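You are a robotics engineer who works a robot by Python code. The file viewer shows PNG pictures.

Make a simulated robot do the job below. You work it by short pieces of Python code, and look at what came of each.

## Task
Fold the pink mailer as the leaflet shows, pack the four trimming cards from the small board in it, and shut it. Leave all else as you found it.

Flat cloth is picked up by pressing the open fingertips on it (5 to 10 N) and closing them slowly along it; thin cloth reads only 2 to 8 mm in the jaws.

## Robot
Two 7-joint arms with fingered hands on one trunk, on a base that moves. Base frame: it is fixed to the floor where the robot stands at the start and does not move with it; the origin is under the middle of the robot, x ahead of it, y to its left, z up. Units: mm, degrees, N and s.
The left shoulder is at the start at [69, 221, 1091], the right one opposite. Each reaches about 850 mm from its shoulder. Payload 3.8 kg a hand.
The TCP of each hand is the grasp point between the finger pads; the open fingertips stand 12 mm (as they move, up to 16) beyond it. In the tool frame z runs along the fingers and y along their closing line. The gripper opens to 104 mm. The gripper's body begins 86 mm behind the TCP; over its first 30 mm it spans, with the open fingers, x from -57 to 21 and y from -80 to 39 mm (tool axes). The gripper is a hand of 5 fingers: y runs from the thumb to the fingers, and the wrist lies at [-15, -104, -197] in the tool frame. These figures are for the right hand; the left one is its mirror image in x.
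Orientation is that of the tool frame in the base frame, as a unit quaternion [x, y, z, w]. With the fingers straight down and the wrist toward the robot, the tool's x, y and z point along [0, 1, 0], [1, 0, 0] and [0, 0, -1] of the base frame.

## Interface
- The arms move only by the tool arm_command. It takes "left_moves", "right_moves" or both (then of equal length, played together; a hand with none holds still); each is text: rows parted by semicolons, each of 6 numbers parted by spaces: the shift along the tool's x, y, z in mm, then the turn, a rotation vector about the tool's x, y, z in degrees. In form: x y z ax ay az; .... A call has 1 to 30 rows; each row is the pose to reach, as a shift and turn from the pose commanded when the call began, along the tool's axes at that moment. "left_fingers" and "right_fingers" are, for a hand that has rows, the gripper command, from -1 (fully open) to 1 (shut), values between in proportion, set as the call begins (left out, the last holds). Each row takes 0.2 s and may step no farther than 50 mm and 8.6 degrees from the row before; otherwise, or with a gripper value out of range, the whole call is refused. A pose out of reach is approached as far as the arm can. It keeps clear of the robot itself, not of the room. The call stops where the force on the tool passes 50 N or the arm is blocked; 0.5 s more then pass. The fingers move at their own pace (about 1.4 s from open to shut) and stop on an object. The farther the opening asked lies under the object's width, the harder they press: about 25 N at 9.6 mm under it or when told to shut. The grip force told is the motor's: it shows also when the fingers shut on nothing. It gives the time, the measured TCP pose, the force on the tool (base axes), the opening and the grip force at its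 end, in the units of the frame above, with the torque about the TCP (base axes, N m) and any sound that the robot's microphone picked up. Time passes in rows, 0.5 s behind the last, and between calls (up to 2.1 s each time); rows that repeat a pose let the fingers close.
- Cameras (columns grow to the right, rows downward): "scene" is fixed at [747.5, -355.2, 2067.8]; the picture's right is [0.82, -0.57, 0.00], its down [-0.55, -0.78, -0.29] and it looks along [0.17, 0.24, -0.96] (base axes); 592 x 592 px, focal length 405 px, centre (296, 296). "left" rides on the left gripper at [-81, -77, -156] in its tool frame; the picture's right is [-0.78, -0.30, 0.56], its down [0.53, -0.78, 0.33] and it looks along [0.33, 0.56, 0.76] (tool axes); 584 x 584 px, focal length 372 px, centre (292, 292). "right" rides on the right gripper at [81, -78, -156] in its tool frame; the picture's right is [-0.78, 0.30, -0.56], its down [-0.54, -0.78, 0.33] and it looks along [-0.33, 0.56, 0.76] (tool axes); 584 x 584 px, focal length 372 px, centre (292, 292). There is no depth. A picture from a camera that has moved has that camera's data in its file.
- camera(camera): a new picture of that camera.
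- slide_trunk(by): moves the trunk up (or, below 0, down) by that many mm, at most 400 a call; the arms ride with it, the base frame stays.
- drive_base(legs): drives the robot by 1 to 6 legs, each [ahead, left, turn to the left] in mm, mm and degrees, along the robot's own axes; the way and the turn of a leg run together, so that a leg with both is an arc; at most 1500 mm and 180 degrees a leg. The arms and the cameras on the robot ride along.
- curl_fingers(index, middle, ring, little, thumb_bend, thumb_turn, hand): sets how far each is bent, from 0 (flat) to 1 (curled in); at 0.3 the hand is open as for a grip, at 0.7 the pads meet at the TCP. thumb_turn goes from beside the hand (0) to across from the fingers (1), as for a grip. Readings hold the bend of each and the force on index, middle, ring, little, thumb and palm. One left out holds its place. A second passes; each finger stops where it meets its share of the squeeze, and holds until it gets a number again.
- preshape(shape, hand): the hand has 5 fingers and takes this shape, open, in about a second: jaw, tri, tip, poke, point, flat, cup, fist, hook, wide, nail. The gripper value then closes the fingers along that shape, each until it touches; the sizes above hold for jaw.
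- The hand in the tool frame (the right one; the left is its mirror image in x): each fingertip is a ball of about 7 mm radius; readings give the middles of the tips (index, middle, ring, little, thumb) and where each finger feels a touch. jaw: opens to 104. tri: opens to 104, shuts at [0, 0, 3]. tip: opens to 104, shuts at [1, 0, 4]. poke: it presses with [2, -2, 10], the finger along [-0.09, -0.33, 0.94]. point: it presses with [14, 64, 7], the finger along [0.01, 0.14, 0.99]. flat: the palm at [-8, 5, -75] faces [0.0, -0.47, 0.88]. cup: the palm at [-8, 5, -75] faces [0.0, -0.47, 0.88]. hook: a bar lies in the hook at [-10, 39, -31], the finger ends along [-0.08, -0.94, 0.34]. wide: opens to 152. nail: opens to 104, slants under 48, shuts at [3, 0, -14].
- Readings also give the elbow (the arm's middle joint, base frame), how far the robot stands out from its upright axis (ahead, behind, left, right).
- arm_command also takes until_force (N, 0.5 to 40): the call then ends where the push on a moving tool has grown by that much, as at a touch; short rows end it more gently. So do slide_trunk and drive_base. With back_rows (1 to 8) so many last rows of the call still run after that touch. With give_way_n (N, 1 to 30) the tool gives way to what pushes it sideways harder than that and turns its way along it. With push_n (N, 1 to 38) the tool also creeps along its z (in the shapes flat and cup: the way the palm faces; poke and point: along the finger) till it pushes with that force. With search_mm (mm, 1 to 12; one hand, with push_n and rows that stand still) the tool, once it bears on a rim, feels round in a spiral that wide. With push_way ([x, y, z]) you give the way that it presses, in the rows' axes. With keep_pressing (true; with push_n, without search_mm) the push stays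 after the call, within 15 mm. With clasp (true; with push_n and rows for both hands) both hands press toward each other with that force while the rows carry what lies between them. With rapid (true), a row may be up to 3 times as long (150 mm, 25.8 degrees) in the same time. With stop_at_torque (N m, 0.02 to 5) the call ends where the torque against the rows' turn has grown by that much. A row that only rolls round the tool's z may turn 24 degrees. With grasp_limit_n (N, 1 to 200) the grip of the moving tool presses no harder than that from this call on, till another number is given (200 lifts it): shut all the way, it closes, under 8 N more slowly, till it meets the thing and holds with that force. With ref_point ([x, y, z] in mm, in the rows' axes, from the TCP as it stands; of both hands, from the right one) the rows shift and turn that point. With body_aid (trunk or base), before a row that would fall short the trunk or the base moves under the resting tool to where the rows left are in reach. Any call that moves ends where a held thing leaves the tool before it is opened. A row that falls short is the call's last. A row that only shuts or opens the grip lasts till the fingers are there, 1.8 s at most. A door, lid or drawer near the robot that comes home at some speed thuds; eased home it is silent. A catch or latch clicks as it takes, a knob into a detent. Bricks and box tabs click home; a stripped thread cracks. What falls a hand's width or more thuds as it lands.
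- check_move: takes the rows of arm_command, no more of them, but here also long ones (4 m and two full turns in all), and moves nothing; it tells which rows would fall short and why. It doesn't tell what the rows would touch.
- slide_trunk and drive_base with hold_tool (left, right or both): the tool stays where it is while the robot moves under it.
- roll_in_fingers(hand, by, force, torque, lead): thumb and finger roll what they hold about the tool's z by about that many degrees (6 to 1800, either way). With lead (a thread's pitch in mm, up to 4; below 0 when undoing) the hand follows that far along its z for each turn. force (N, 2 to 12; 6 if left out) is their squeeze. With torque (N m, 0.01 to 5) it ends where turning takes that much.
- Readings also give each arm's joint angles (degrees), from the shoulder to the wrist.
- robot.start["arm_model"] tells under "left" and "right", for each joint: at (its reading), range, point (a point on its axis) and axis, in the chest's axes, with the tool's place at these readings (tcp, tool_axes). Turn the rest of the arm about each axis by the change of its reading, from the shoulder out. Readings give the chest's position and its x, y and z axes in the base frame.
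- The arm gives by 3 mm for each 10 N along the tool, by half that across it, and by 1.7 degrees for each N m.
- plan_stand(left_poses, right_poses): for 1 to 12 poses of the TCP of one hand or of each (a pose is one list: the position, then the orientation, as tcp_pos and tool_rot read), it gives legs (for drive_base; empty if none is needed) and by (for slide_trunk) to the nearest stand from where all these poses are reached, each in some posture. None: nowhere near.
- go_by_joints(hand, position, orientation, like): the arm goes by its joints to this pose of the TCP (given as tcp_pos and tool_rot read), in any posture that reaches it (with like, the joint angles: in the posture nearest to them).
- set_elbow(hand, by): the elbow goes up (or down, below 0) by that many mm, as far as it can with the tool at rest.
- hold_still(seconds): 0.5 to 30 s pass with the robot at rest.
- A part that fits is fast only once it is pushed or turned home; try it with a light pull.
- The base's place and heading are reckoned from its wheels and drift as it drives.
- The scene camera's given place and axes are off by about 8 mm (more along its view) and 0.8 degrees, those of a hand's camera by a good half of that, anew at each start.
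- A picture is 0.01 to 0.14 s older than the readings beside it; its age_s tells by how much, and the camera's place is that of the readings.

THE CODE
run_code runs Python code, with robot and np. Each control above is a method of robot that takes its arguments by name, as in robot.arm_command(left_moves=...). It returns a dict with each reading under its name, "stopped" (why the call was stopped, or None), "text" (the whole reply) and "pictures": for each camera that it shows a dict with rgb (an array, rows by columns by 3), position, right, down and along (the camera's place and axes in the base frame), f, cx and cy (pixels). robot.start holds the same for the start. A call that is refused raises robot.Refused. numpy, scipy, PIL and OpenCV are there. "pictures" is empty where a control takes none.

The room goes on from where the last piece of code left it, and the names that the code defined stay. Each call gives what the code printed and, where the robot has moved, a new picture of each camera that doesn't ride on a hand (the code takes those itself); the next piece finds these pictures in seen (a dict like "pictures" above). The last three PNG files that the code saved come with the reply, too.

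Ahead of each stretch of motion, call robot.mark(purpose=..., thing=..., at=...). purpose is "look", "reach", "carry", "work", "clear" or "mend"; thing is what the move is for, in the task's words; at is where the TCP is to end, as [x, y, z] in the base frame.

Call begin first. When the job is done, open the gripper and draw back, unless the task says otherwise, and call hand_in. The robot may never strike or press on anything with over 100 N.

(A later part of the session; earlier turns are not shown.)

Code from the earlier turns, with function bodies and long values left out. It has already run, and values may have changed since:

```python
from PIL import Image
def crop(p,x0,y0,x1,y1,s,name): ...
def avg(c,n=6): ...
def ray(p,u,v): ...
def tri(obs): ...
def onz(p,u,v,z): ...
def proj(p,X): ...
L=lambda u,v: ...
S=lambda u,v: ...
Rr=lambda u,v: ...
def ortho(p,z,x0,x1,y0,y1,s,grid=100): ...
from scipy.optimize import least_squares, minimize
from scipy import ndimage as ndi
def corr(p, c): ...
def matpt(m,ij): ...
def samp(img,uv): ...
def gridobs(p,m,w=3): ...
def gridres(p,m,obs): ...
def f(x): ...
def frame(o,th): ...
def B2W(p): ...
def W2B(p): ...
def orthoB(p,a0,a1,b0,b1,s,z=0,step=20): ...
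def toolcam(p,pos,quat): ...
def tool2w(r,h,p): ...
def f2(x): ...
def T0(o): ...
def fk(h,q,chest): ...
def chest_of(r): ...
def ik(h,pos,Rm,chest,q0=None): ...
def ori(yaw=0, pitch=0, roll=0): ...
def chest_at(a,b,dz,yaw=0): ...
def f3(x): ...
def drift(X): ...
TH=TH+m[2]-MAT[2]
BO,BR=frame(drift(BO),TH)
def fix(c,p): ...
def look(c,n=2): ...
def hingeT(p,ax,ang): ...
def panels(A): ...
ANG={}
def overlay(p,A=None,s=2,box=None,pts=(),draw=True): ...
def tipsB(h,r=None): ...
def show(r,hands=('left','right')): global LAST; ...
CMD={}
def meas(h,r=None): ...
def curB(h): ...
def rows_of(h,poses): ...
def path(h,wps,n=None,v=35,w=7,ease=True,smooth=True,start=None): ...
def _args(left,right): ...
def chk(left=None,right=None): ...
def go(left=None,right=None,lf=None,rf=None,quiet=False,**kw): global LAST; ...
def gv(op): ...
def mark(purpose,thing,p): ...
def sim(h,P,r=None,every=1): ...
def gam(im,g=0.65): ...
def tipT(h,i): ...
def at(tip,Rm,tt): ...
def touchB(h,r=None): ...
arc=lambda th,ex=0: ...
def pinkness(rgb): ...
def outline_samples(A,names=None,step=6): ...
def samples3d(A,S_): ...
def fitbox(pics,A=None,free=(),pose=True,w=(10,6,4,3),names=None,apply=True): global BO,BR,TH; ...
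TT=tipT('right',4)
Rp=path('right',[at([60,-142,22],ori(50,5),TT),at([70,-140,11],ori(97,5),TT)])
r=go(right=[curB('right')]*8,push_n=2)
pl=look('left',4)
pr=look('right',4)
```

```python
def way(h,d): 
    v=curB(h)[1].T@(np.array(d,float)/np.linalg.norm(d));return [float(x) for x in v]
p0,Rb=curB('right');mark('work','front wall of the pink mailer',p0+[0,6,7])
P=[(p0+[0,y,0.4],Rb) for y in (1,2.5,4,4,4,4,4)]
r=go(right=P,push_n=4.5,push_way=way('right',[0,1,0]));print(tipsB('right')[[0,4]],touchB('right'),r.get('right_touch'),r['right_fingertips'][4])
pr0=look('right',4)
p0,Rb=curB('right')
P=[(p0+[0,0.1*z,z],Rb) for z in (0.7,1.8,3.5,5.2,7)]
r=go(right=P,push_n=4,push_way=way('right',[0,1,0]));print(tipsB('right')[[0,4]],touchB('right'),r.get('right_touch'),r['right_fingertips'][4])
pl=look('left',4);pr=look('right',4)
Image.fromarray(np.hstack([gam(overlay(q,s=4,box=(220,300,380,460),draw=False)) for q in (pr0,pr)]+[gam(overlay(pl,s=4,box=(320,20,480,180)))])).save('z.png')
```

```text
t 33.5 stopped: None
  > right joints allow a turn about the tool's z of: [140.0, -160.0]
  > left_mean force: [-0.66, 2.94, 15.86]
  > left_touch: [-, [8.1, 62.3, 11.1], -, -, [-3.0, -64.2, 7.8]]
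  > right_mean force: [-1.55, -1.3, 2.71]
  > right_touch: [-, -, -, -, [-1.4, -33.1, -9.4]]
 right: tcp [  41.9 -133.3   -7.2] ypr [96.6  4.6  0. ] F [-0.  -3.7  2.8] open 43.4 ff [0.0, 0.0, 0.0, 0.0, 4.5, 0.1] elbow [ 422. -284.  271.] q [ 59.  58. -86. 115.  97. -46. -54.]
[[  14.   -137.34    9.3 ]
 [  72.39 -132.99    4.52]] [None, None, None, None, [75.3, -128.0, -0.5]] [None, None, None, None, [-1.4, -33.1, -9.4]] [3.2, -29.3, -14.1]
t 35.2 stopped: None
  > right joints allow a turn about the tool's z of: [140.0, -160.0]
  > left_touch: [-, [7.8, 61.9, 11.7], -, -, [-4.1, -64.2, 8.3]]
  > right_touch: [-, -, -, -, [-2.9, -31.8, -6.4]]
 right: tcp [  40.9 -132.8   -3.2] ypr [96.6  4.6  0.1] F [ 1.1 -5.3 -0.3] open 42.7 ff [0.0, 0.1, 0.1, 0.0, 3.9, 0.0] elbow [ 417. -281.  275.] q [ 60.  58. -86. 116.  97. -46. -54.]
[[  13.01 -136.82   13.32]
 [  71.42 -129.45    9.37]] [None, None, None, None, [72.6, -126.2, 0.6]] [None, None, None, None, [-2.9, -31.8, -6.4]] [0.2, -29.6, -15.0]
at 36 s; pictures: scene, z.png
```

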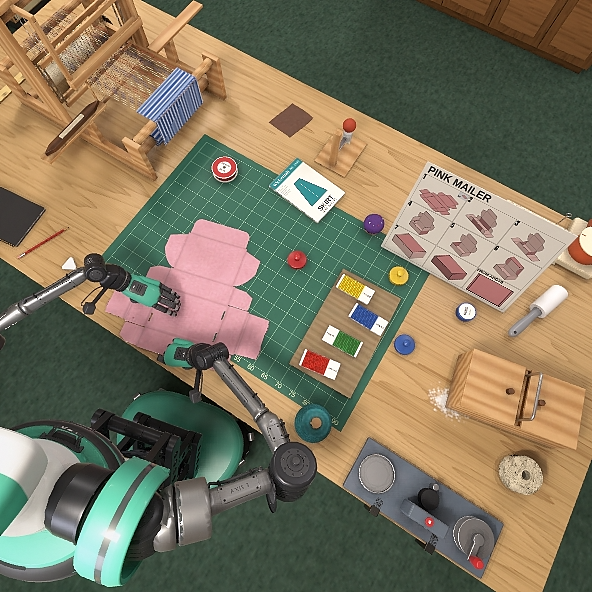

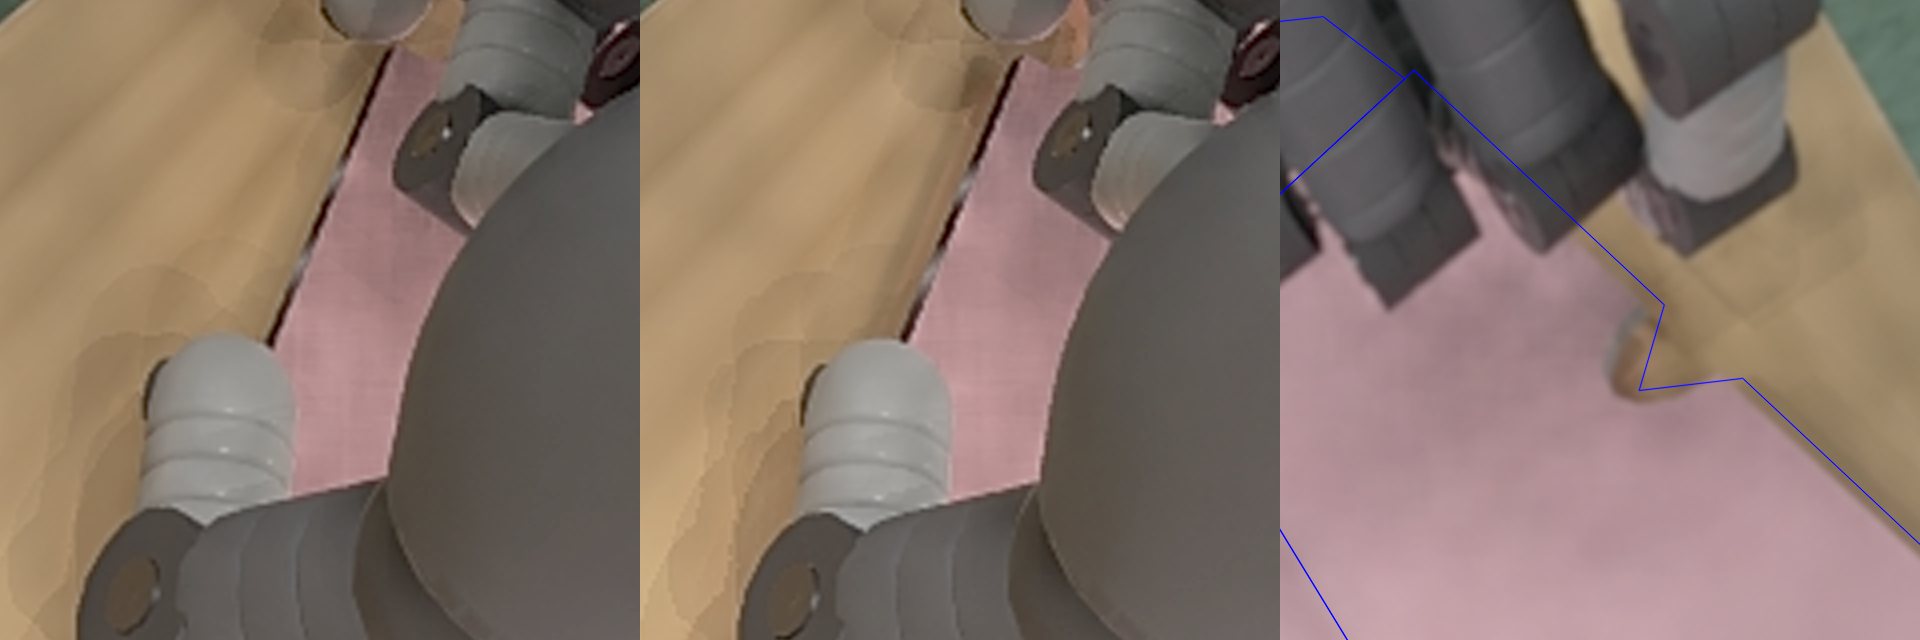

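```python
p0,Rb=curB('right');t0=np.radians(3.5)
arc=lambda th:(p0+np.array([0,62.5*(np.cos(t0)-np.cos(np.radians(th))),62.5*(np.sin(np.radians(th))-np.sin(t0))]),Rb)
mark('work','front wall of the pink mailer',arc(50)[0])
r=go(right=[arc(t) for t in (6,10,15,21,27,33,39,45,50)],push_n=3,push_way=way('right',[0,np.cos(.5),-np.sin(.5)]));print(tipsB('right')[[0,4]],touchB('right'),r.get('right_touch'),r['right_fingertips'][4])
pl=look('left',2);pr=look('right',2)
Image.fromarray(np.hstack([gam(overlay(q,dict(front=50),s=1.5)) for q in (pl,pr)])).save('z.png')
```

```text
t 38.2 stopped: None
  > right joints allow a turn about the tool's z of: [180.0, -150.0]
  > left_touch: [-, [8.3, 62.0, 11.7], -, -, [-4.3, -63.9, 7.9]]
 right: tcp [  40.6 -102.4   38.7] ypr [96.7  4.7  0.1] F [-0.3  0.4 -0.4] open 43.4 ff [0.0, 0.0, 0.0, 0.0, 0.0, 0.0] elbow [ 413. -274.  285.] q [ 64.  56. -82. 113. 102. -52. -53.]
[[  12.79 -106.46   55.27]
 [  71.18  -98.98   51.21]] None None [0.2, -29.6, -15.0]
at 38 s; pictures: scene, z.png
```

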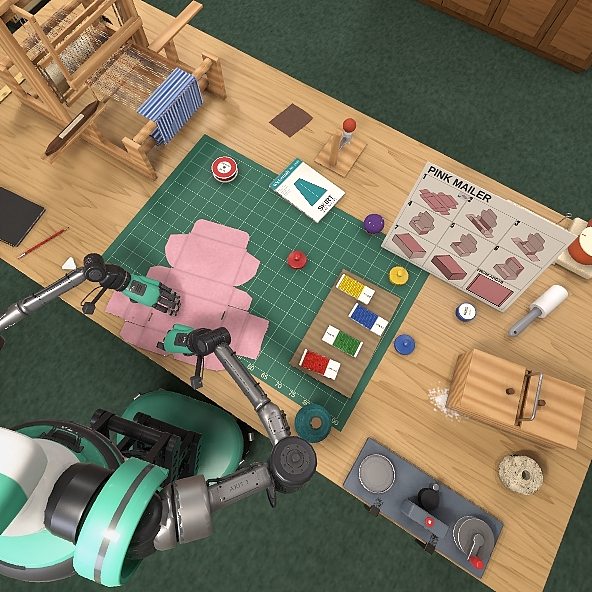

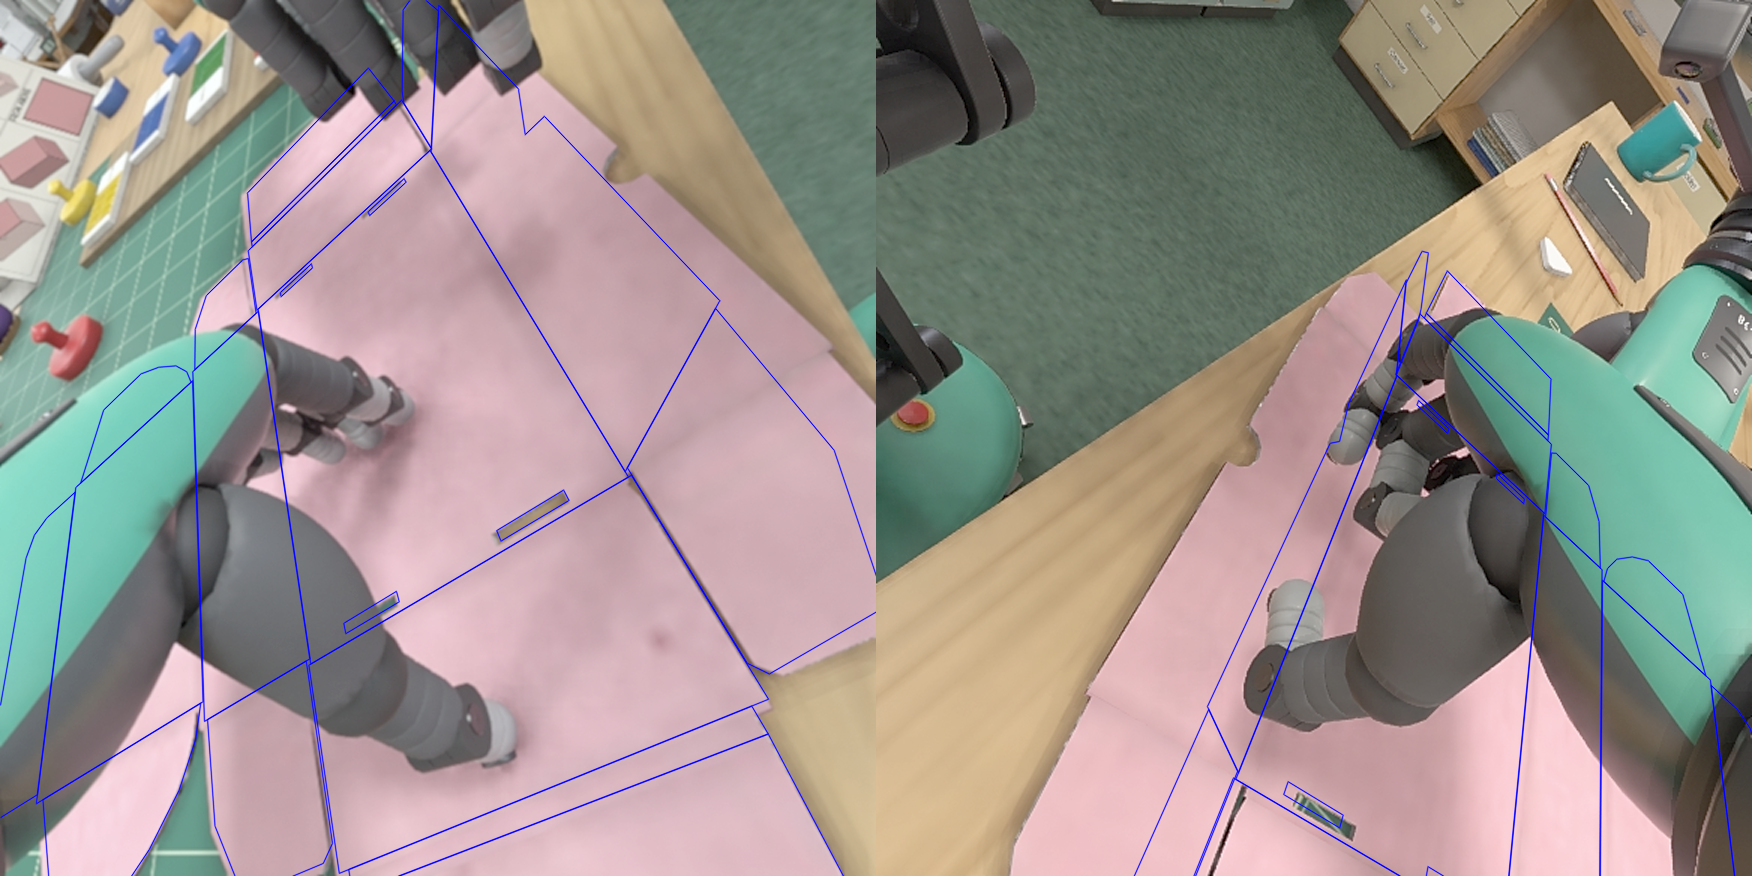

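```python
ps=look('scene',3)
for f0 in (3,10):
    x=fitbox([pl,pr,ps],dict(front=f0),free=('front',),apply=False)
x=fitbox([pl,pr,ps],dict(front=x[3]),free=('front',))
Image.fromarray(np.hstack([gam(overlay(pl,s=2.2,box=(250,0,584,500))),gam(overlay(pr,s=2.2,box=(60,84,400,584)))])).save('z.png')
Image.fromarray(overlay(ps,s=5,box=(90,200,290,390))).save('s.png')
```

```text
fit [-1.8  2.2  0.6] {'front': 6.0} n [121, 55, 242] med 0.78
fit [-1.8  2.2  0.6] {'front': 6.0} n [121, 54, 240] med 0.78
fit [-1.9  2.2  0.5] {'front': 7.0} n [121, 55, 242] med 0.76
at 40 s; pictures: z.png, s.png
```

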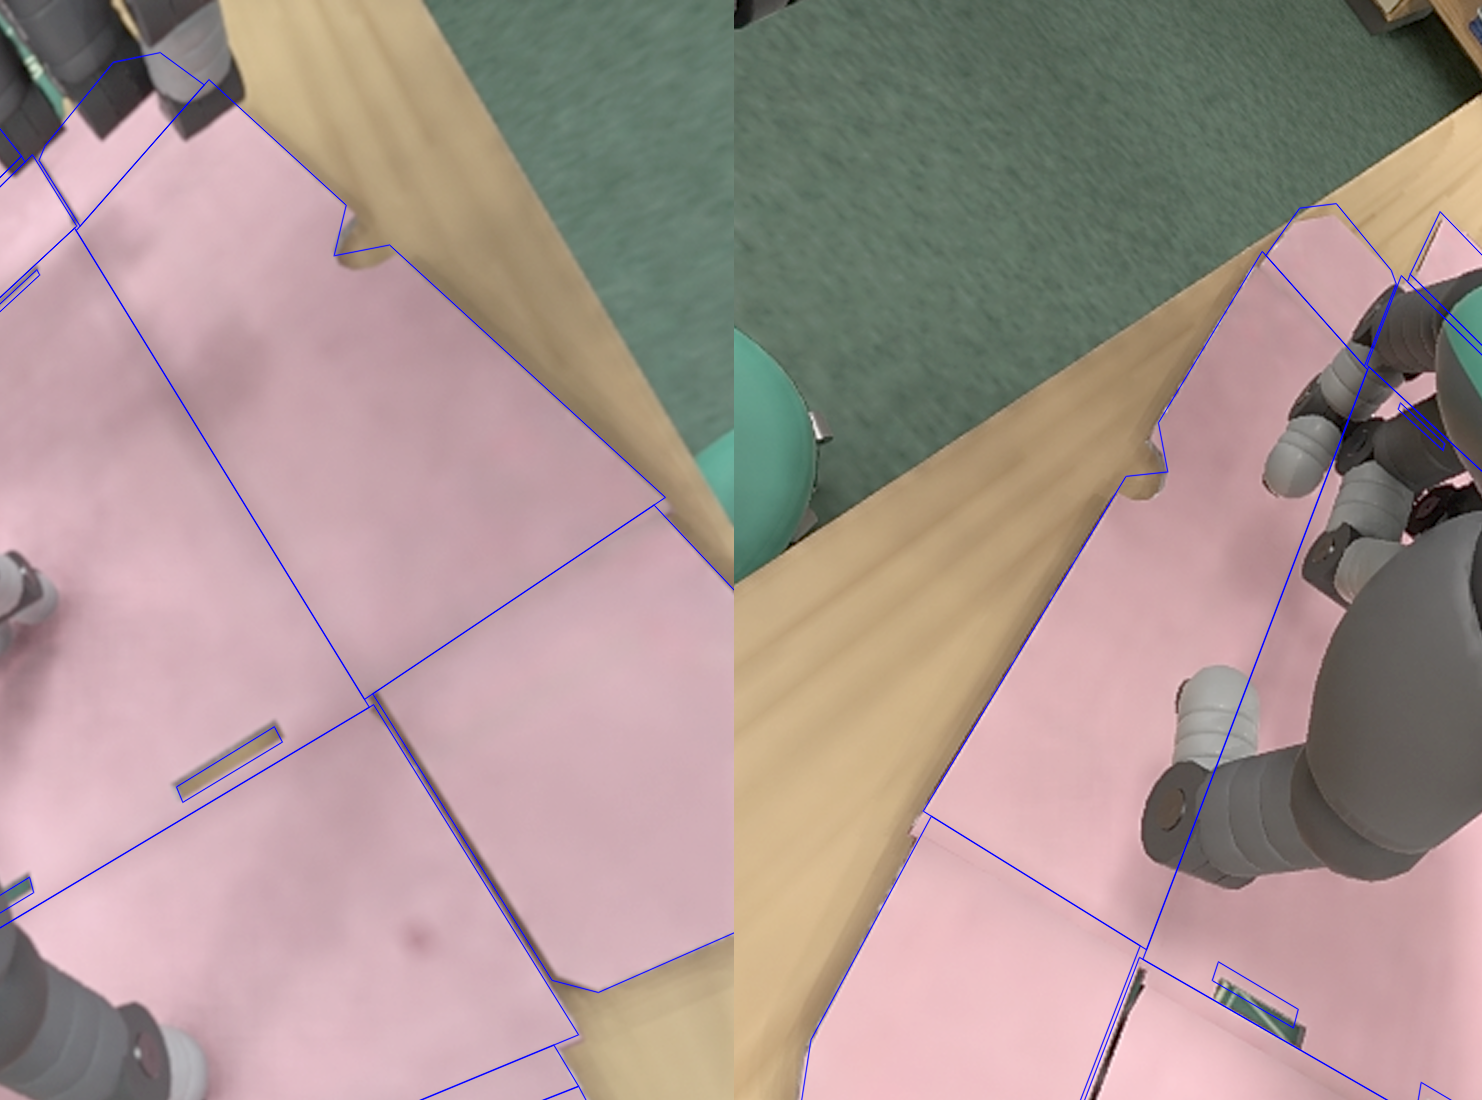

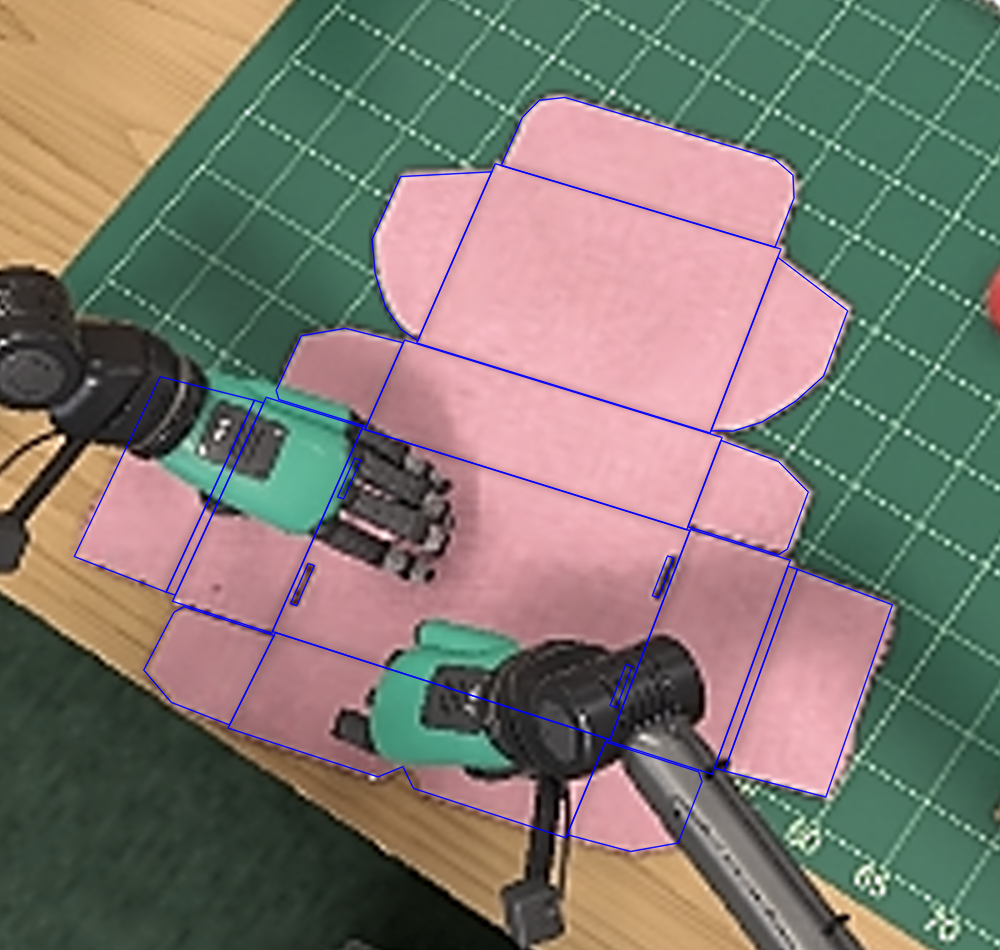

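```python
TT=tipT('right',4);Rm=ori(60,14)
mark('mend','front wall of the pink mailer',at([60,-137,7],Rm,TT)[0])
r=go(right=path('right',[at([66,-135,32],ori(75,10),TT),at([60,-143,14],ori(62,14),TT),at([60,-140,6.8],Rm,TT)]));print(tipsB('right')[[0,4]],touchB('right'))
p0,Rb=curB('right')
r=go(right=[(p0+[0,1.5,0],Rb)]+[(p0+[0,2.5,0],Rb)]*4,push_n=3,push_way=way('right',[0,1,0]));print(tipsB('right')[[0,4]],touchB('right'),r.get('right_touch'),r['right_fingertips'][4])
pr0=look('right',3);pl0=look('left',3)
Image.fromarray(np.hstack([gam(overlay(pr0,s=4,box=(200,300,380,480),draw=False)),gam(overlay(pl0,s=4,box=(280,0,460,180),draw=False))])).save('z.png')
```

```text
t 42.4 stopped: None
  > right joints allow a turn about the tool's z of: [130.0, 0.0]
  > left_touch: [-, [8.5, 61.7, 11.5], -, -, [-4.6, -64.6, 8.2]]
 right: tcp [  31.3 -124.1    1.1] ypr [60.2 14.2  0. ] F [-0.3 -0.5 -0.7] open 43.4 ff [0.0, 0.1, 0.1, 0.1, 0.1, 0.0] elbow [ 439. -342.  267.] q [ 44.  66. -80. 128.  46. -25.   9.]
[[   9.2  -112.35   22.06]
 [  59.33 -140.32    8.4 ]] None
t 43.9 stopped: None
  > right joints allow a turn about the tool's z of: [130.0, 0.0]
  > left_mean force: [-0.37, 1.93, 16.3]
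  > left_touch: [-, [7.9, 61.8, 11.4], -, -, [-3.0, -63.8, 8.2]]
  > right_mean force: [-0.55, -0.39, 0.06]
  > right_touch: [-, -, -, -, [0.3, -24.0, -7.7]]
 right: tcp [  32.1 -117.5    1. ] ypr [60.3 14.2 -0.1] F [ 0.1 -2.2  0.5] open 43.2 ff [0.0, 0.1, 0.1, 0.1, 1.2, 0.1] elbow [ 442. -337.  269.] q [ 45.  65. -80. 127.  48. -25.   8.]
[[   9.98 -105.84   21.96]
 [  58.31 -135.88    8.23]] [None, None, None, None, [53.8, -130.3, 2.6]] [None, None, None, None, [0.3, -24.0, -7.7]] [2.9, -29.1, -14.8]
at 44 s; pictures: scene, z.png
```

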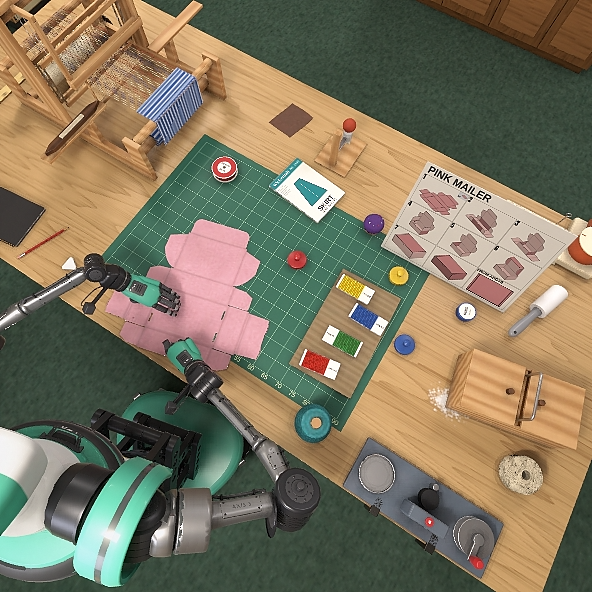

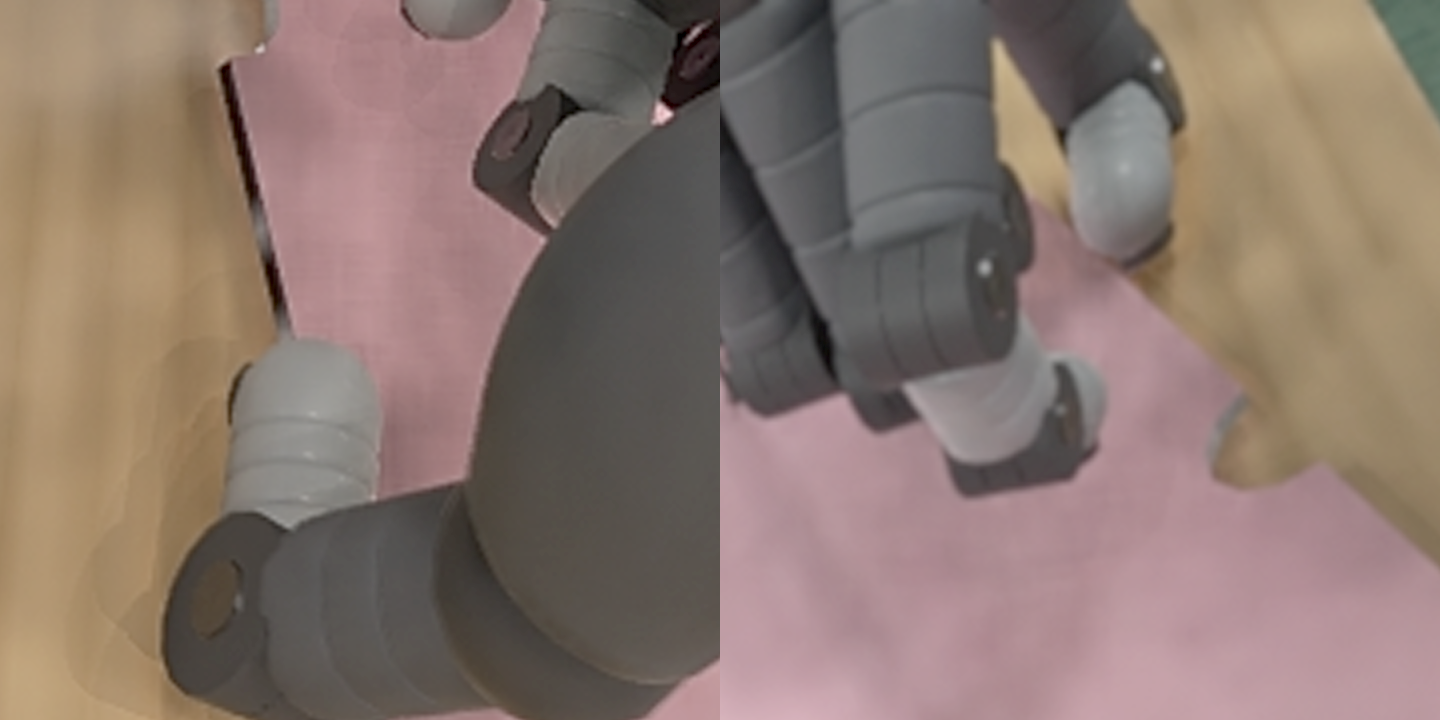

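```python
p0,Rb=curB('right')
r=go(right=[(p0+[0,-2,0],Rb),(p0+[0,-2,-2.6],Rb),(p0+[0,0,-2.6],Rb)]);print(tipsB('right')[[4]],touchB('right'),r.get('right_touch'),r['right_fingertips'][4])
p0,Rb=curB('right')
r=go(right=[(p0+[0,1,0],Rb)]*4,push_n=3.5,push_way=way('right',[0,1,0]));print(tipsB('right')[[4]],touchB('right'),r.get('right_touch'),r['right_fingertips'][4])
pr0=look('right',3);pl0=look('left',3)
Image.fromarray(np.hstack([gam(overlay(pr0,s=6,box=(230,340,350,460),draw=False)),gam(overlay(pl0,s=6,box=(320,10,440,130),draw=False))])).save('z.png')
```

```text
t 47.3 stopped: None
  > right joints allow a turn about the tool's z of: [130.0, 0.0]
  > left_touch: [-, [8.3, 62.2, 11.2], -, -, [-4.4, -64.4, 8.5]]
  > right_touch: [-, -, -, -, [-0.9, -23.4, -6.0]]
 right: tcp [  31.9 -117.9   -2.6] ypr [60.1 14.  -0.1] F [ 0.  -3.3  2.1] open 42.6 ff [0.0, 0.0, 0.0, 0.1, 4.4, 0.0] elbow [ 439. -338.  265.] q [ 45.  65. -80. 127.  47. -25.   8.]
[[  58.02 -136.25    4.7 ]] [None, None, None, None, [53.3, -129.1, -2.5]] [None, None, None, None, [-0.9, -23.4, -6.0]] [2.9, -29.1, -14.8]
t 48.6 stopped: None
  > right joints allow a turn about the tool's z of: [130.0, 0.0]
  > left_mean force: [0.73, 3.03, 16.97]
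  > left_touch: [-, [8.3, 62.2, 11.6], -, -, [-5.0, -65.3, 8.0]]
  > right_mean force: [-3.45, -2.55, 1.84]
  > right_touch: [-, -, -, -, [-1.6, -23.9, -6.6]]
 right: tcp [  31.6 -117.6   -2.3] ypr [60.1 14.   0. ] F [ 0.5 -3.2  1. ] open 42.8 ff [0.0, 0.0, 0.0, 0.1, 4.8, 0.1] elbow [ 439. -338.  265.] q [ 45.  65. -80. 127.  48. -25.   8.]
[[  57.71 -135.99    5.  ]] [None, None, None, None, [53.9, -128.6, -1.7]] [None, None, None, None, [-1.6, -23.9, -6.6]] [2.9, -29.1, -14.8]
at 49 s; pictures: scene, z.png
```

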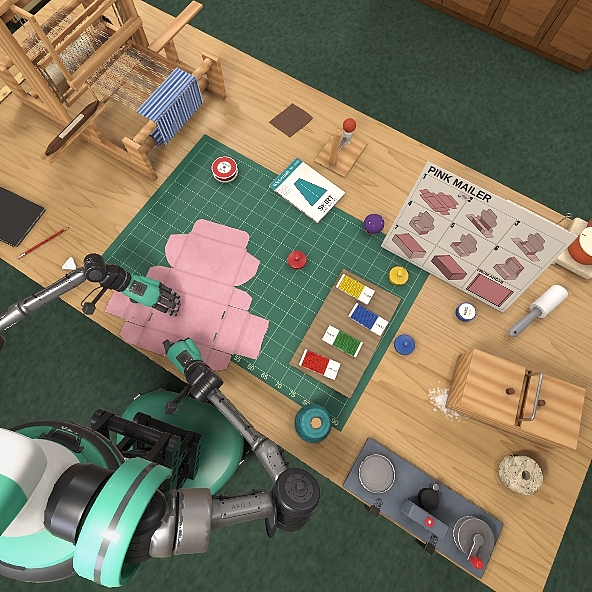

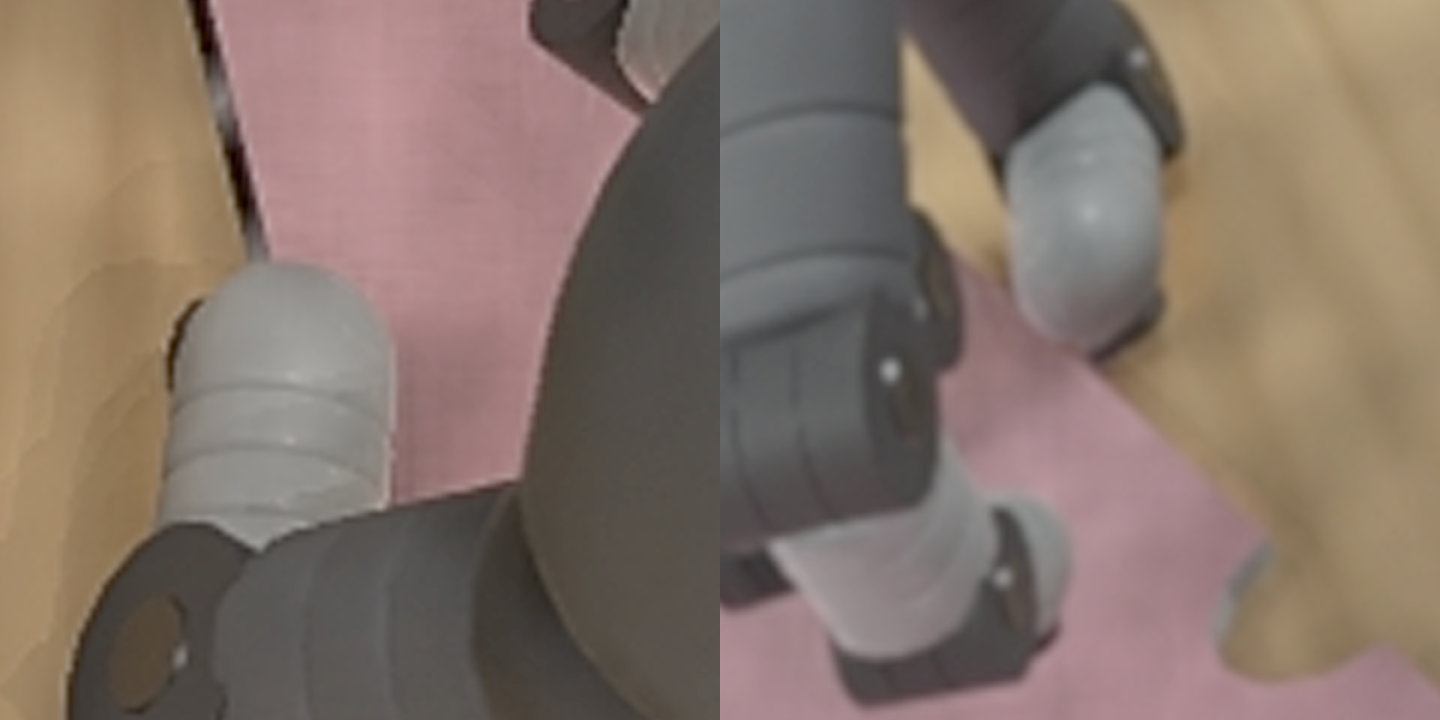

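```python
p0,Rb=curB('right')
r=go(right=[(p0+[0,-5,0.7],Rb),(p0+[0,-10,3],Rb)]);print(tipsB('right')[[4]],touchB('right'),r['right_fingertips'])
pr=look('right',4);pl=look('left',4);ps=look('scene',3)
tc=toolcam(pr,*[np.array(r['right_tcp_pos']),r['right_tool_rot']])
def onx(p,u,v,x):
    o,d=ray(p,u,v);return o+d*(x-o[0])/d[0]
for n,u,v,x in [('midDIP',327.5,335,-2),('midPIP',342,286,-2),('idxPIP',353,225,10),('idxDIP',320,268,9),('thIP',258,450,10)]: print(n,onx(tc,u,v,x))
x=fitbox([pl,pr,ps],dict(front=3),free=('front',),apply=False)
Image.fromarray(np.hstack([gam(overlay(pr,dict(front=0),s=2.4,box=(100,150,450,560),draw=False)),gam(overlay(pl,dict(front=0),s=2.4,box=(234,0,584,410)))])).save('z.png')
```

```text
t 51.8 stopped: None
  > right joints allow a turn about the tool's z of: [130.0, 0.0]
  > left_touch: [-, [7.9, 61.9, 10.9], -, -, [-5.5, -64.5, 8.2]]
 right: tcp [  31.  -124.7   -0.4] ypr [60.3 14.2 -0.1] F [ 0.3 -0.2  0.6] open 42.8 ff [0.0, 0.0, 0.0, 0.0, 0.0, 0.1] elbow [ 440. -343.  265.] q [ 44.  66. -80. 128.  45. -25.   9.]
[[  57.88 -141.26    7.  ]] None [[0.8, 29.4, -14.2], [-9.8, -3.5, -47.1], [-23.4, -7.1, -55.1], [-35.8, -8.5, -62.0], [1.0, -28.8, -14.9]]
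midDIP [ -2.     0.61 -35.28]
midPIP [ -2.    27.95 -35.43]
idxPIP [ 10.    50.8  -48.54]
idxDIP [  9.    34.12 -29.35]
thIP [ 10.   -52.99 -31.95]
fit [0.5 0.6 0.2] {'front': 2.0} n [137, 54, 259] med 0.88
at 53 s; pictures: scene, z.png
```

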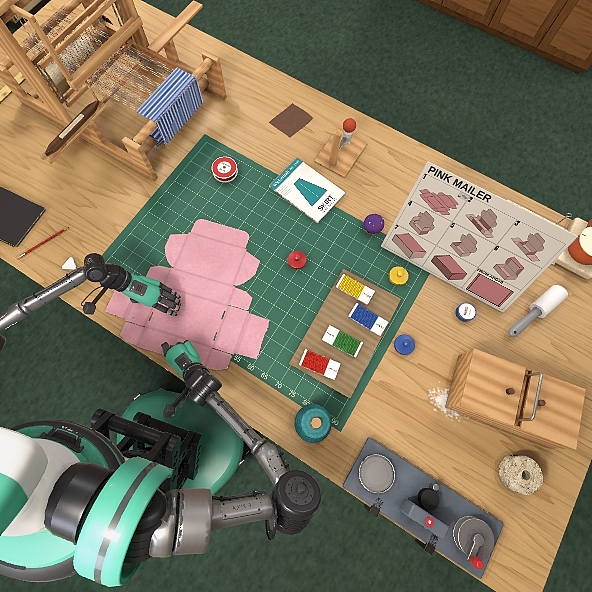

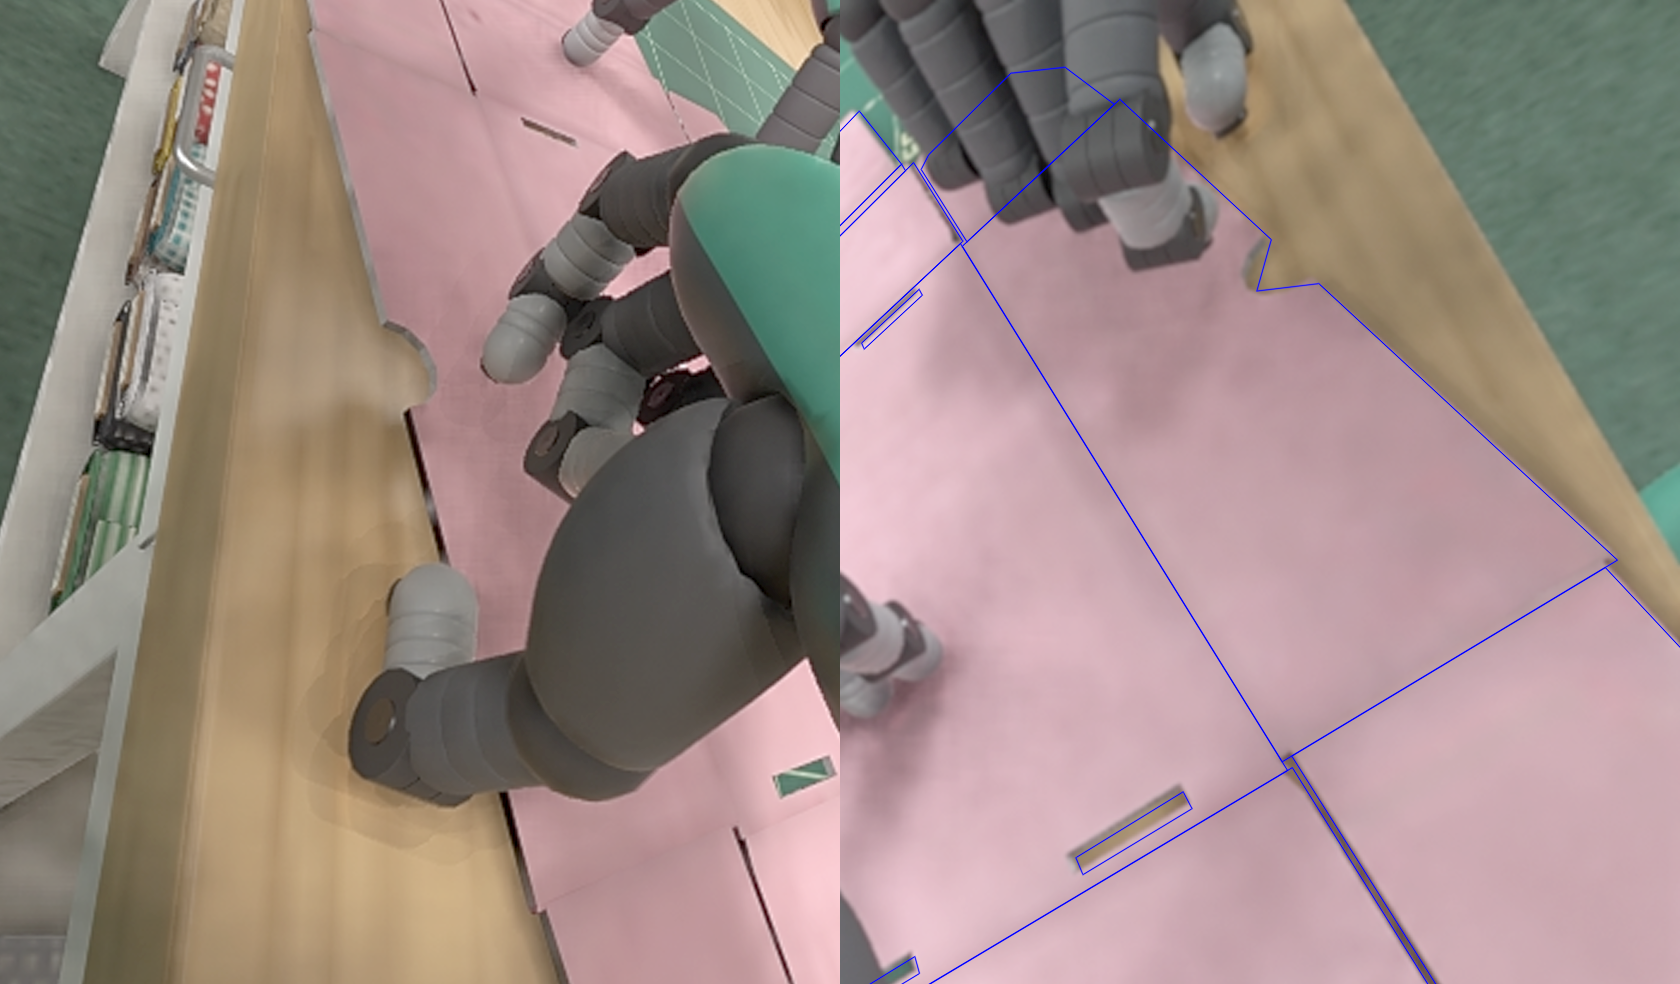

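```python
ANG['front']=0;x=fitbox([pl,pr,ps])
mark('mend','front wall of the pink mailer',[40,-115,-5])
r=show(robot.curl_fingers(index=0.92,hand='right'),['right']);print(r['right_fingertips'],r['right_bend'])
TT=tipT('right',4);Rm=ori(42,-5)
r=go(right=path('right',[at([57,-140,9],Rm,TT)],n=4));print(tipsB('right')[[0,4]],touchB('right'))
r=go(right=[curB('right')]*5,push_n=1.5);print(tipsB('right')[[4]],touchB('right'),r.get('right_touch'),r['right_fingertips'][4])
```

```text
fit [0.5 0.4 0.2] {} n [138, 60, 263] med 0.94
t 54.3 stopped: None
  > left_mean force: [0.38, 3.13, 17.91]
  > left_touch: [-, [8.2, 63.1, 12.0], -, -, [-4.6, -63.6, 8.6]]
  > right_mean force: [-0.11, 0.0, -0.21]
 right: tcp [  29.8 -125.5   -0.5] ypr [60.1 14.2 -0.1] F [0.3 0.5 0.8] open 17.6 ff [0.1, 0.0, 0.0, 0.0, 0.0, 0.0] elbow [ 438. -345.  265.] q [ 44.  66. -80. 128.  45. -25.   9.]
[[6.0, -1.8, -30.4], [-9.8, -3.5, -47.1], [-23.4, -7.1, -55.1], [-35.8, -8.5, -62.0], [1.0, -28.8, -14.9]] [0.83, 0.93, 0.95, 0.96, 0.41, 1.0]
t 55.5 stopped: None
  > right joints allow a turn about the tool's z of: [70.0, -210.0]
  > left_touch: [-, [7.6, 62.1, 10.4], -, -, [-4.6, -63.9, 8.4]]
 right: tcp [  38.9 -117.    -8.8] ypr [42.1 -4.9  0.2] F [ 0.2  0.3 -0.3] open 16.1 ff [0.1, 0.1, 0.0, 0.0, 0.0, 0.0] elbow [ 406. -310.  235.] q [ 44.  55. -74. 128.  38. -58.  32.]
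[[  44.45 -128.05   35.89]
 [  56.6  -137.93    8.49]] None
t 56.9 stopped: None
  > right joints allow a turn about the tool's z of: [70.0, -210.0]
  > left_mean force: [1.04, 2.25, 17.67]
  > left_touch: [-, [7.9, 62.1, 10.3], -, -, [-4.1, -64.2, 8.0]]
  > right_mean force: [0.02, 0.21, -0.13]
 right: tcp [  40.3 -118.4  -11. ] ypr [42.2 -4.9  0.2] F [-0.3  0.7 -0.1] open 16.1 ff [0.0, 0.1, 0.1, 0.0, 0.0, 0.1] elbow [ 407. -307.  233.] q [ 44.  54. -74. 128.  37. -58.  32.]
[[  58.05 -139.34    6.29]] None None [1.0, -28.8, -14.9]
at 57 s; pictures: scene
```

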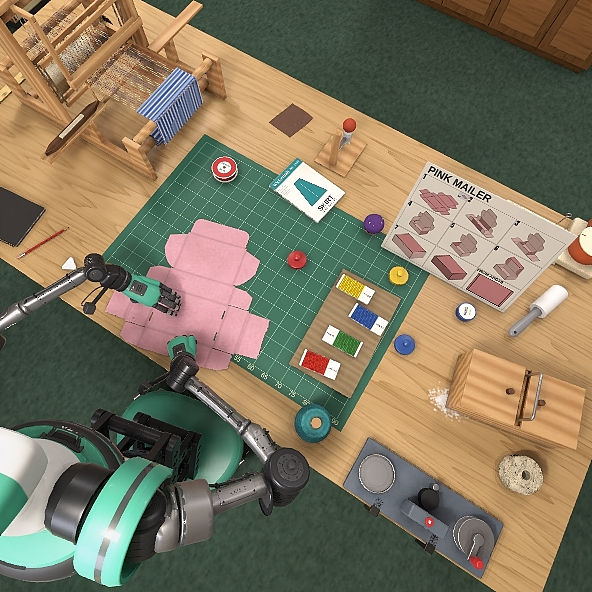

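```python
p0,Rb=curB('right')
r=go(right=[(p0+[0,0,-1.5],Rb),(p0+[0,1.5,-1.6],Rb),(p0+[0,2.5,-1.6],Rb)]+[(p0+[0,2.5,-1.6],Rb)]*3,push_n=5,push_way=way('right',[0,1,0]));print(tipsB('right')[[4]],touchB('right'),r.get('right_touch'),r['right_fingertips'][4])
pr0=look('right',2)
def arcrows(h,p0,Rb,t0,ths,L=62.5,d=(0,1,0)):
    d=np.array(d,float);c=lambda t:np.cos(np.radians(t));s=lambda t:np.sin(np.radians(t))
    return [(p0+d*L*(c(t0)-c(t))+np.array([0,0,L*(s(t)-s(t0))]),Rb) for t in ths]
if r.get('right_touch'):
    p0,Rb=curB('right');mark('work','front wall of the pink mailer',p0+[0,2,16])
    r=go(right=arcrows('right',p0,Rb,0,[1,3,7,11,15,15,15,15]),push_n=5,push_way=way('right',[0,1,-0.15]));print(tipsB('right')[[4]],touchB('right'),r.get('right_touch'),r['right_fingertips'][4],np.array(r['right_mean force'])@BR)
pr=look('right',2);pl=look('left',2)
Image.fromarray(np.hstack([gam(overlay(q,s=4,box=(200,320,360,480),draw=False)) for q in (pr0,pr)]+[gam(overlay(pl,dict(front=15),s=4,box=(300,0,460,160)))])).save('z.png')
```

```text
t 60.5 stopped: None
  > right joints allow a turn about the tool's z of: [130.0, -210.0]
  > left_mean force: [1.47, 2.57, 17.19]
  > left_touch: [-, [8.3, 62.4, 11.1], -, -, [-4.0, -63.5, 8.1]]
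  > right_mean force: [-2.23, -1.6, 4.74]
  > right_touch: [-, -, -, -, [-1.5, -24.5, -7.6]]
 right: tcp [  41.1 -111.9  -11.5] ypr [42.1 -4.8  0.1] F [ 0.1 -3.8  4.8] open 16.3 ff [0.0, 0.0, 0.0, 0.1, 6.3, 0.0] elbow [ 403. -309.  230.] q [ 45.  54. -74. 126.  38. -58.  31.]
[[  58.69 -134.08    5.85]] [None, None, None, None, [58.1, -128.6, -1.9]] [None, None, None, None, [-1.5, -24.5, -7.6]] [1.8, -29.6, -14.9]
t 62.8 stopped: None
  > right joints allow a turn about the tool's z of: [70.0, -200.0]
  > left_mean force: [1.04, 1.47, 16.55]
  > left_touch: [-, [8.1, 62.4, 11.8], -, -, [-4.1, -63.6, 7.7]]
  > right_mean force: [-0.09, 0.02, -0.04]
 right: tcp [  39.6 -103.2    2. ] ypr [42.2 -4.8  0.1] F [ 0.1  0.4 -0.7] open 16.5 ff [0.1, 0.0, 0.0, 0.0, 0.0, 0.0] elbow [ 404. -301.  235.] q [ 46.  54. -73. 126.  41. -59.  30.]
[[  57.38 -124.22   18.99]] None None [1.0, -28.9, -14.6] [-0.07 -0.06 -0.04]
at 63 s; pictures: scene, z.png
```

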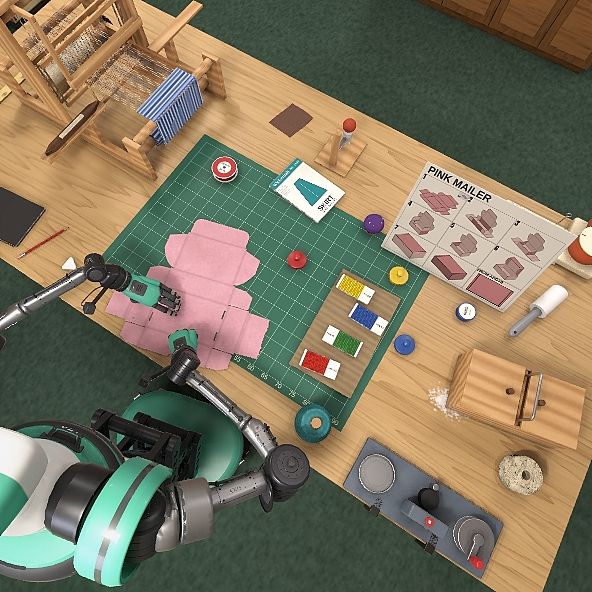

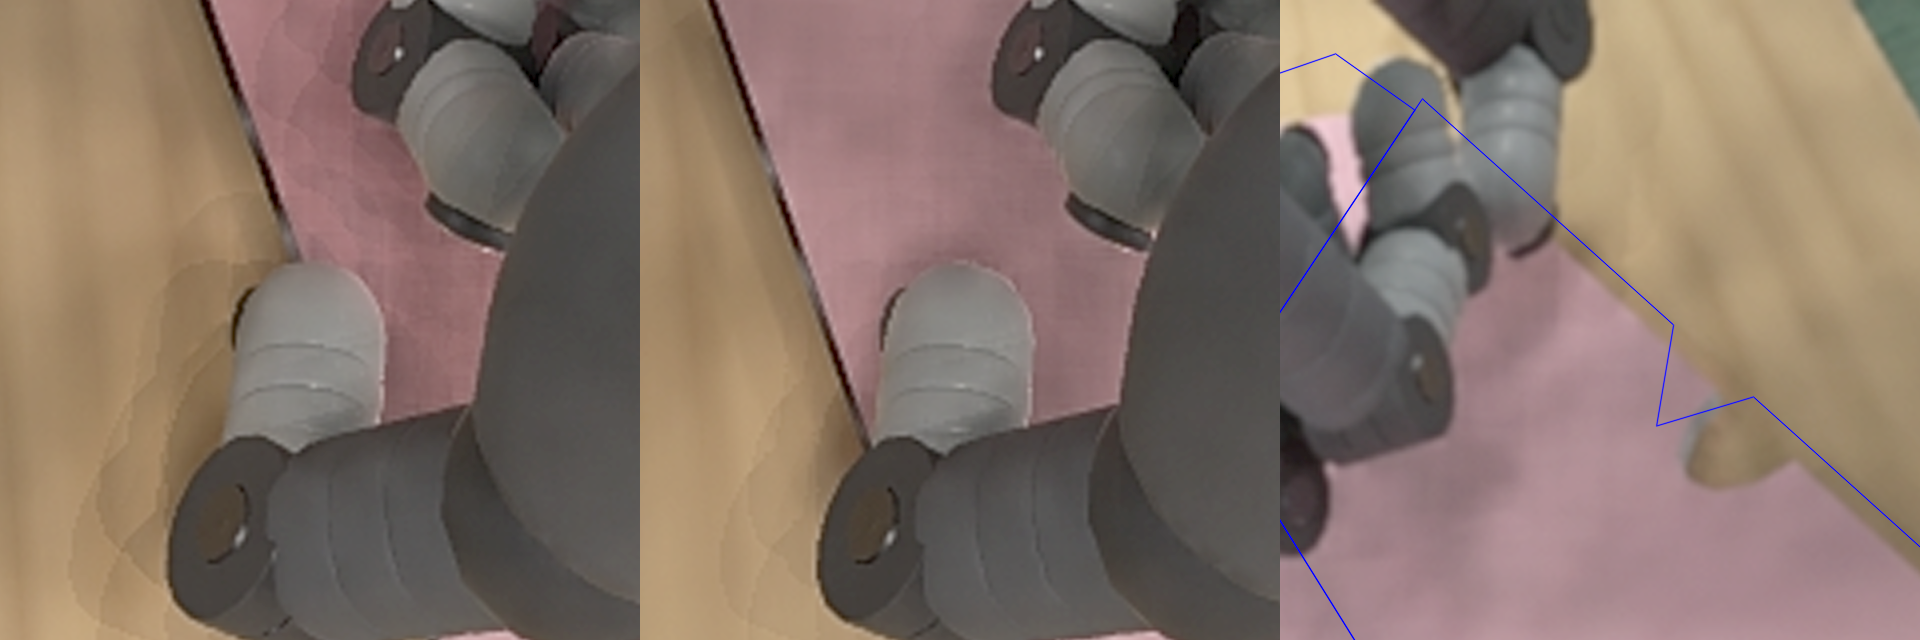

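```python
TT=np.array([1.0,-28.8,-14.9]);mark('mend','front wall of the pink mailer',at([57,-133,6],Rm,TT)[0])
r=go(right=path('right',[at([57,-138,18],Rm,TT),at([57,-142,10],Rm,TT),at([57,-141,6.2],Rm,TT)],v=12));print(tipsB('right')[[4]],touchB('right'))
pl0=look('left',2)
p0,Rb=curB('right')
r=go(right=[(p0+[0,y,0],Rb) for y in (2,4,5,5,5,5)],push_n=3,push_way=way('right',[0,1,0]));print(tipsB('right')[[4]],touchB('right'),r.get('right_touch'),r['right_fingertips'][4])
pr=look('right',3);pl=look('left',3)
Image.fromarray(np.hstack([gam(overlay(q,s=6,box=(330,30,450,140),draw=False)) for q in (pl0,pl)]+[gam(overlay(pr,s=6,box=(230,345,330,455),draw=False))])).save('z.png')
```

```text
t 64.1 stopped: None
  > right joints allow a turn about the tool's z of: [70.0, -210.0]
  > left_touch: [-, [8.5, 62.0, 10.9], -, -, [-4.0, -63.9, 8.0]]
 right: tcp [  40.  -119.5   -9.4] ypr [41.9 -5.2 -0. ] F [ 0.   0.  -0.7] open 16.5 ff [0.0, 0.1, 0.1, 0.0, 0.0, 0.0] elbow [ 407. -310.  231.] q [ 44.  54. -74. 128.  36. -59.  32.]
[[  57.54 -140.64    7.75]] None
t 65.8 stopped: None
  > right joints allow a turn about the tool's z of: [70.0, -210.0]
  > left_mean force: [1.66, 1.39, 15.54]
  > left_touch: [-, [8.6, 62.8, 10.9], -, -, [-3.9, -64.1, 8.2]]
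  > right_mean force: [-1.66, -1.44, 0.22]
  > right_touch: [-, -, -, -, [-0.4, -25.4, -7.2]]
 right: tcp [  39.6 -110.9  -11. ] ypr [41.8 -5.1 -0. ] F [ 0.6 -2.1  1. ] open 17.2 ff [0.0, 0.1, 0.1, 0.0, 2.8, 0.0] elbow [ 402. -309.  230.] q [ 44.  54. -74. 126.  38. -59.  31.]
[[  57.35 -132.83    5.05]] [None, None, None, None, [56.3, -129.0, -1.6]] [None, None, None, None, [-0.4, -25.4, -7.2]] [1.4, -29.5, -13.5]
at 66 s; pictures: scene
```

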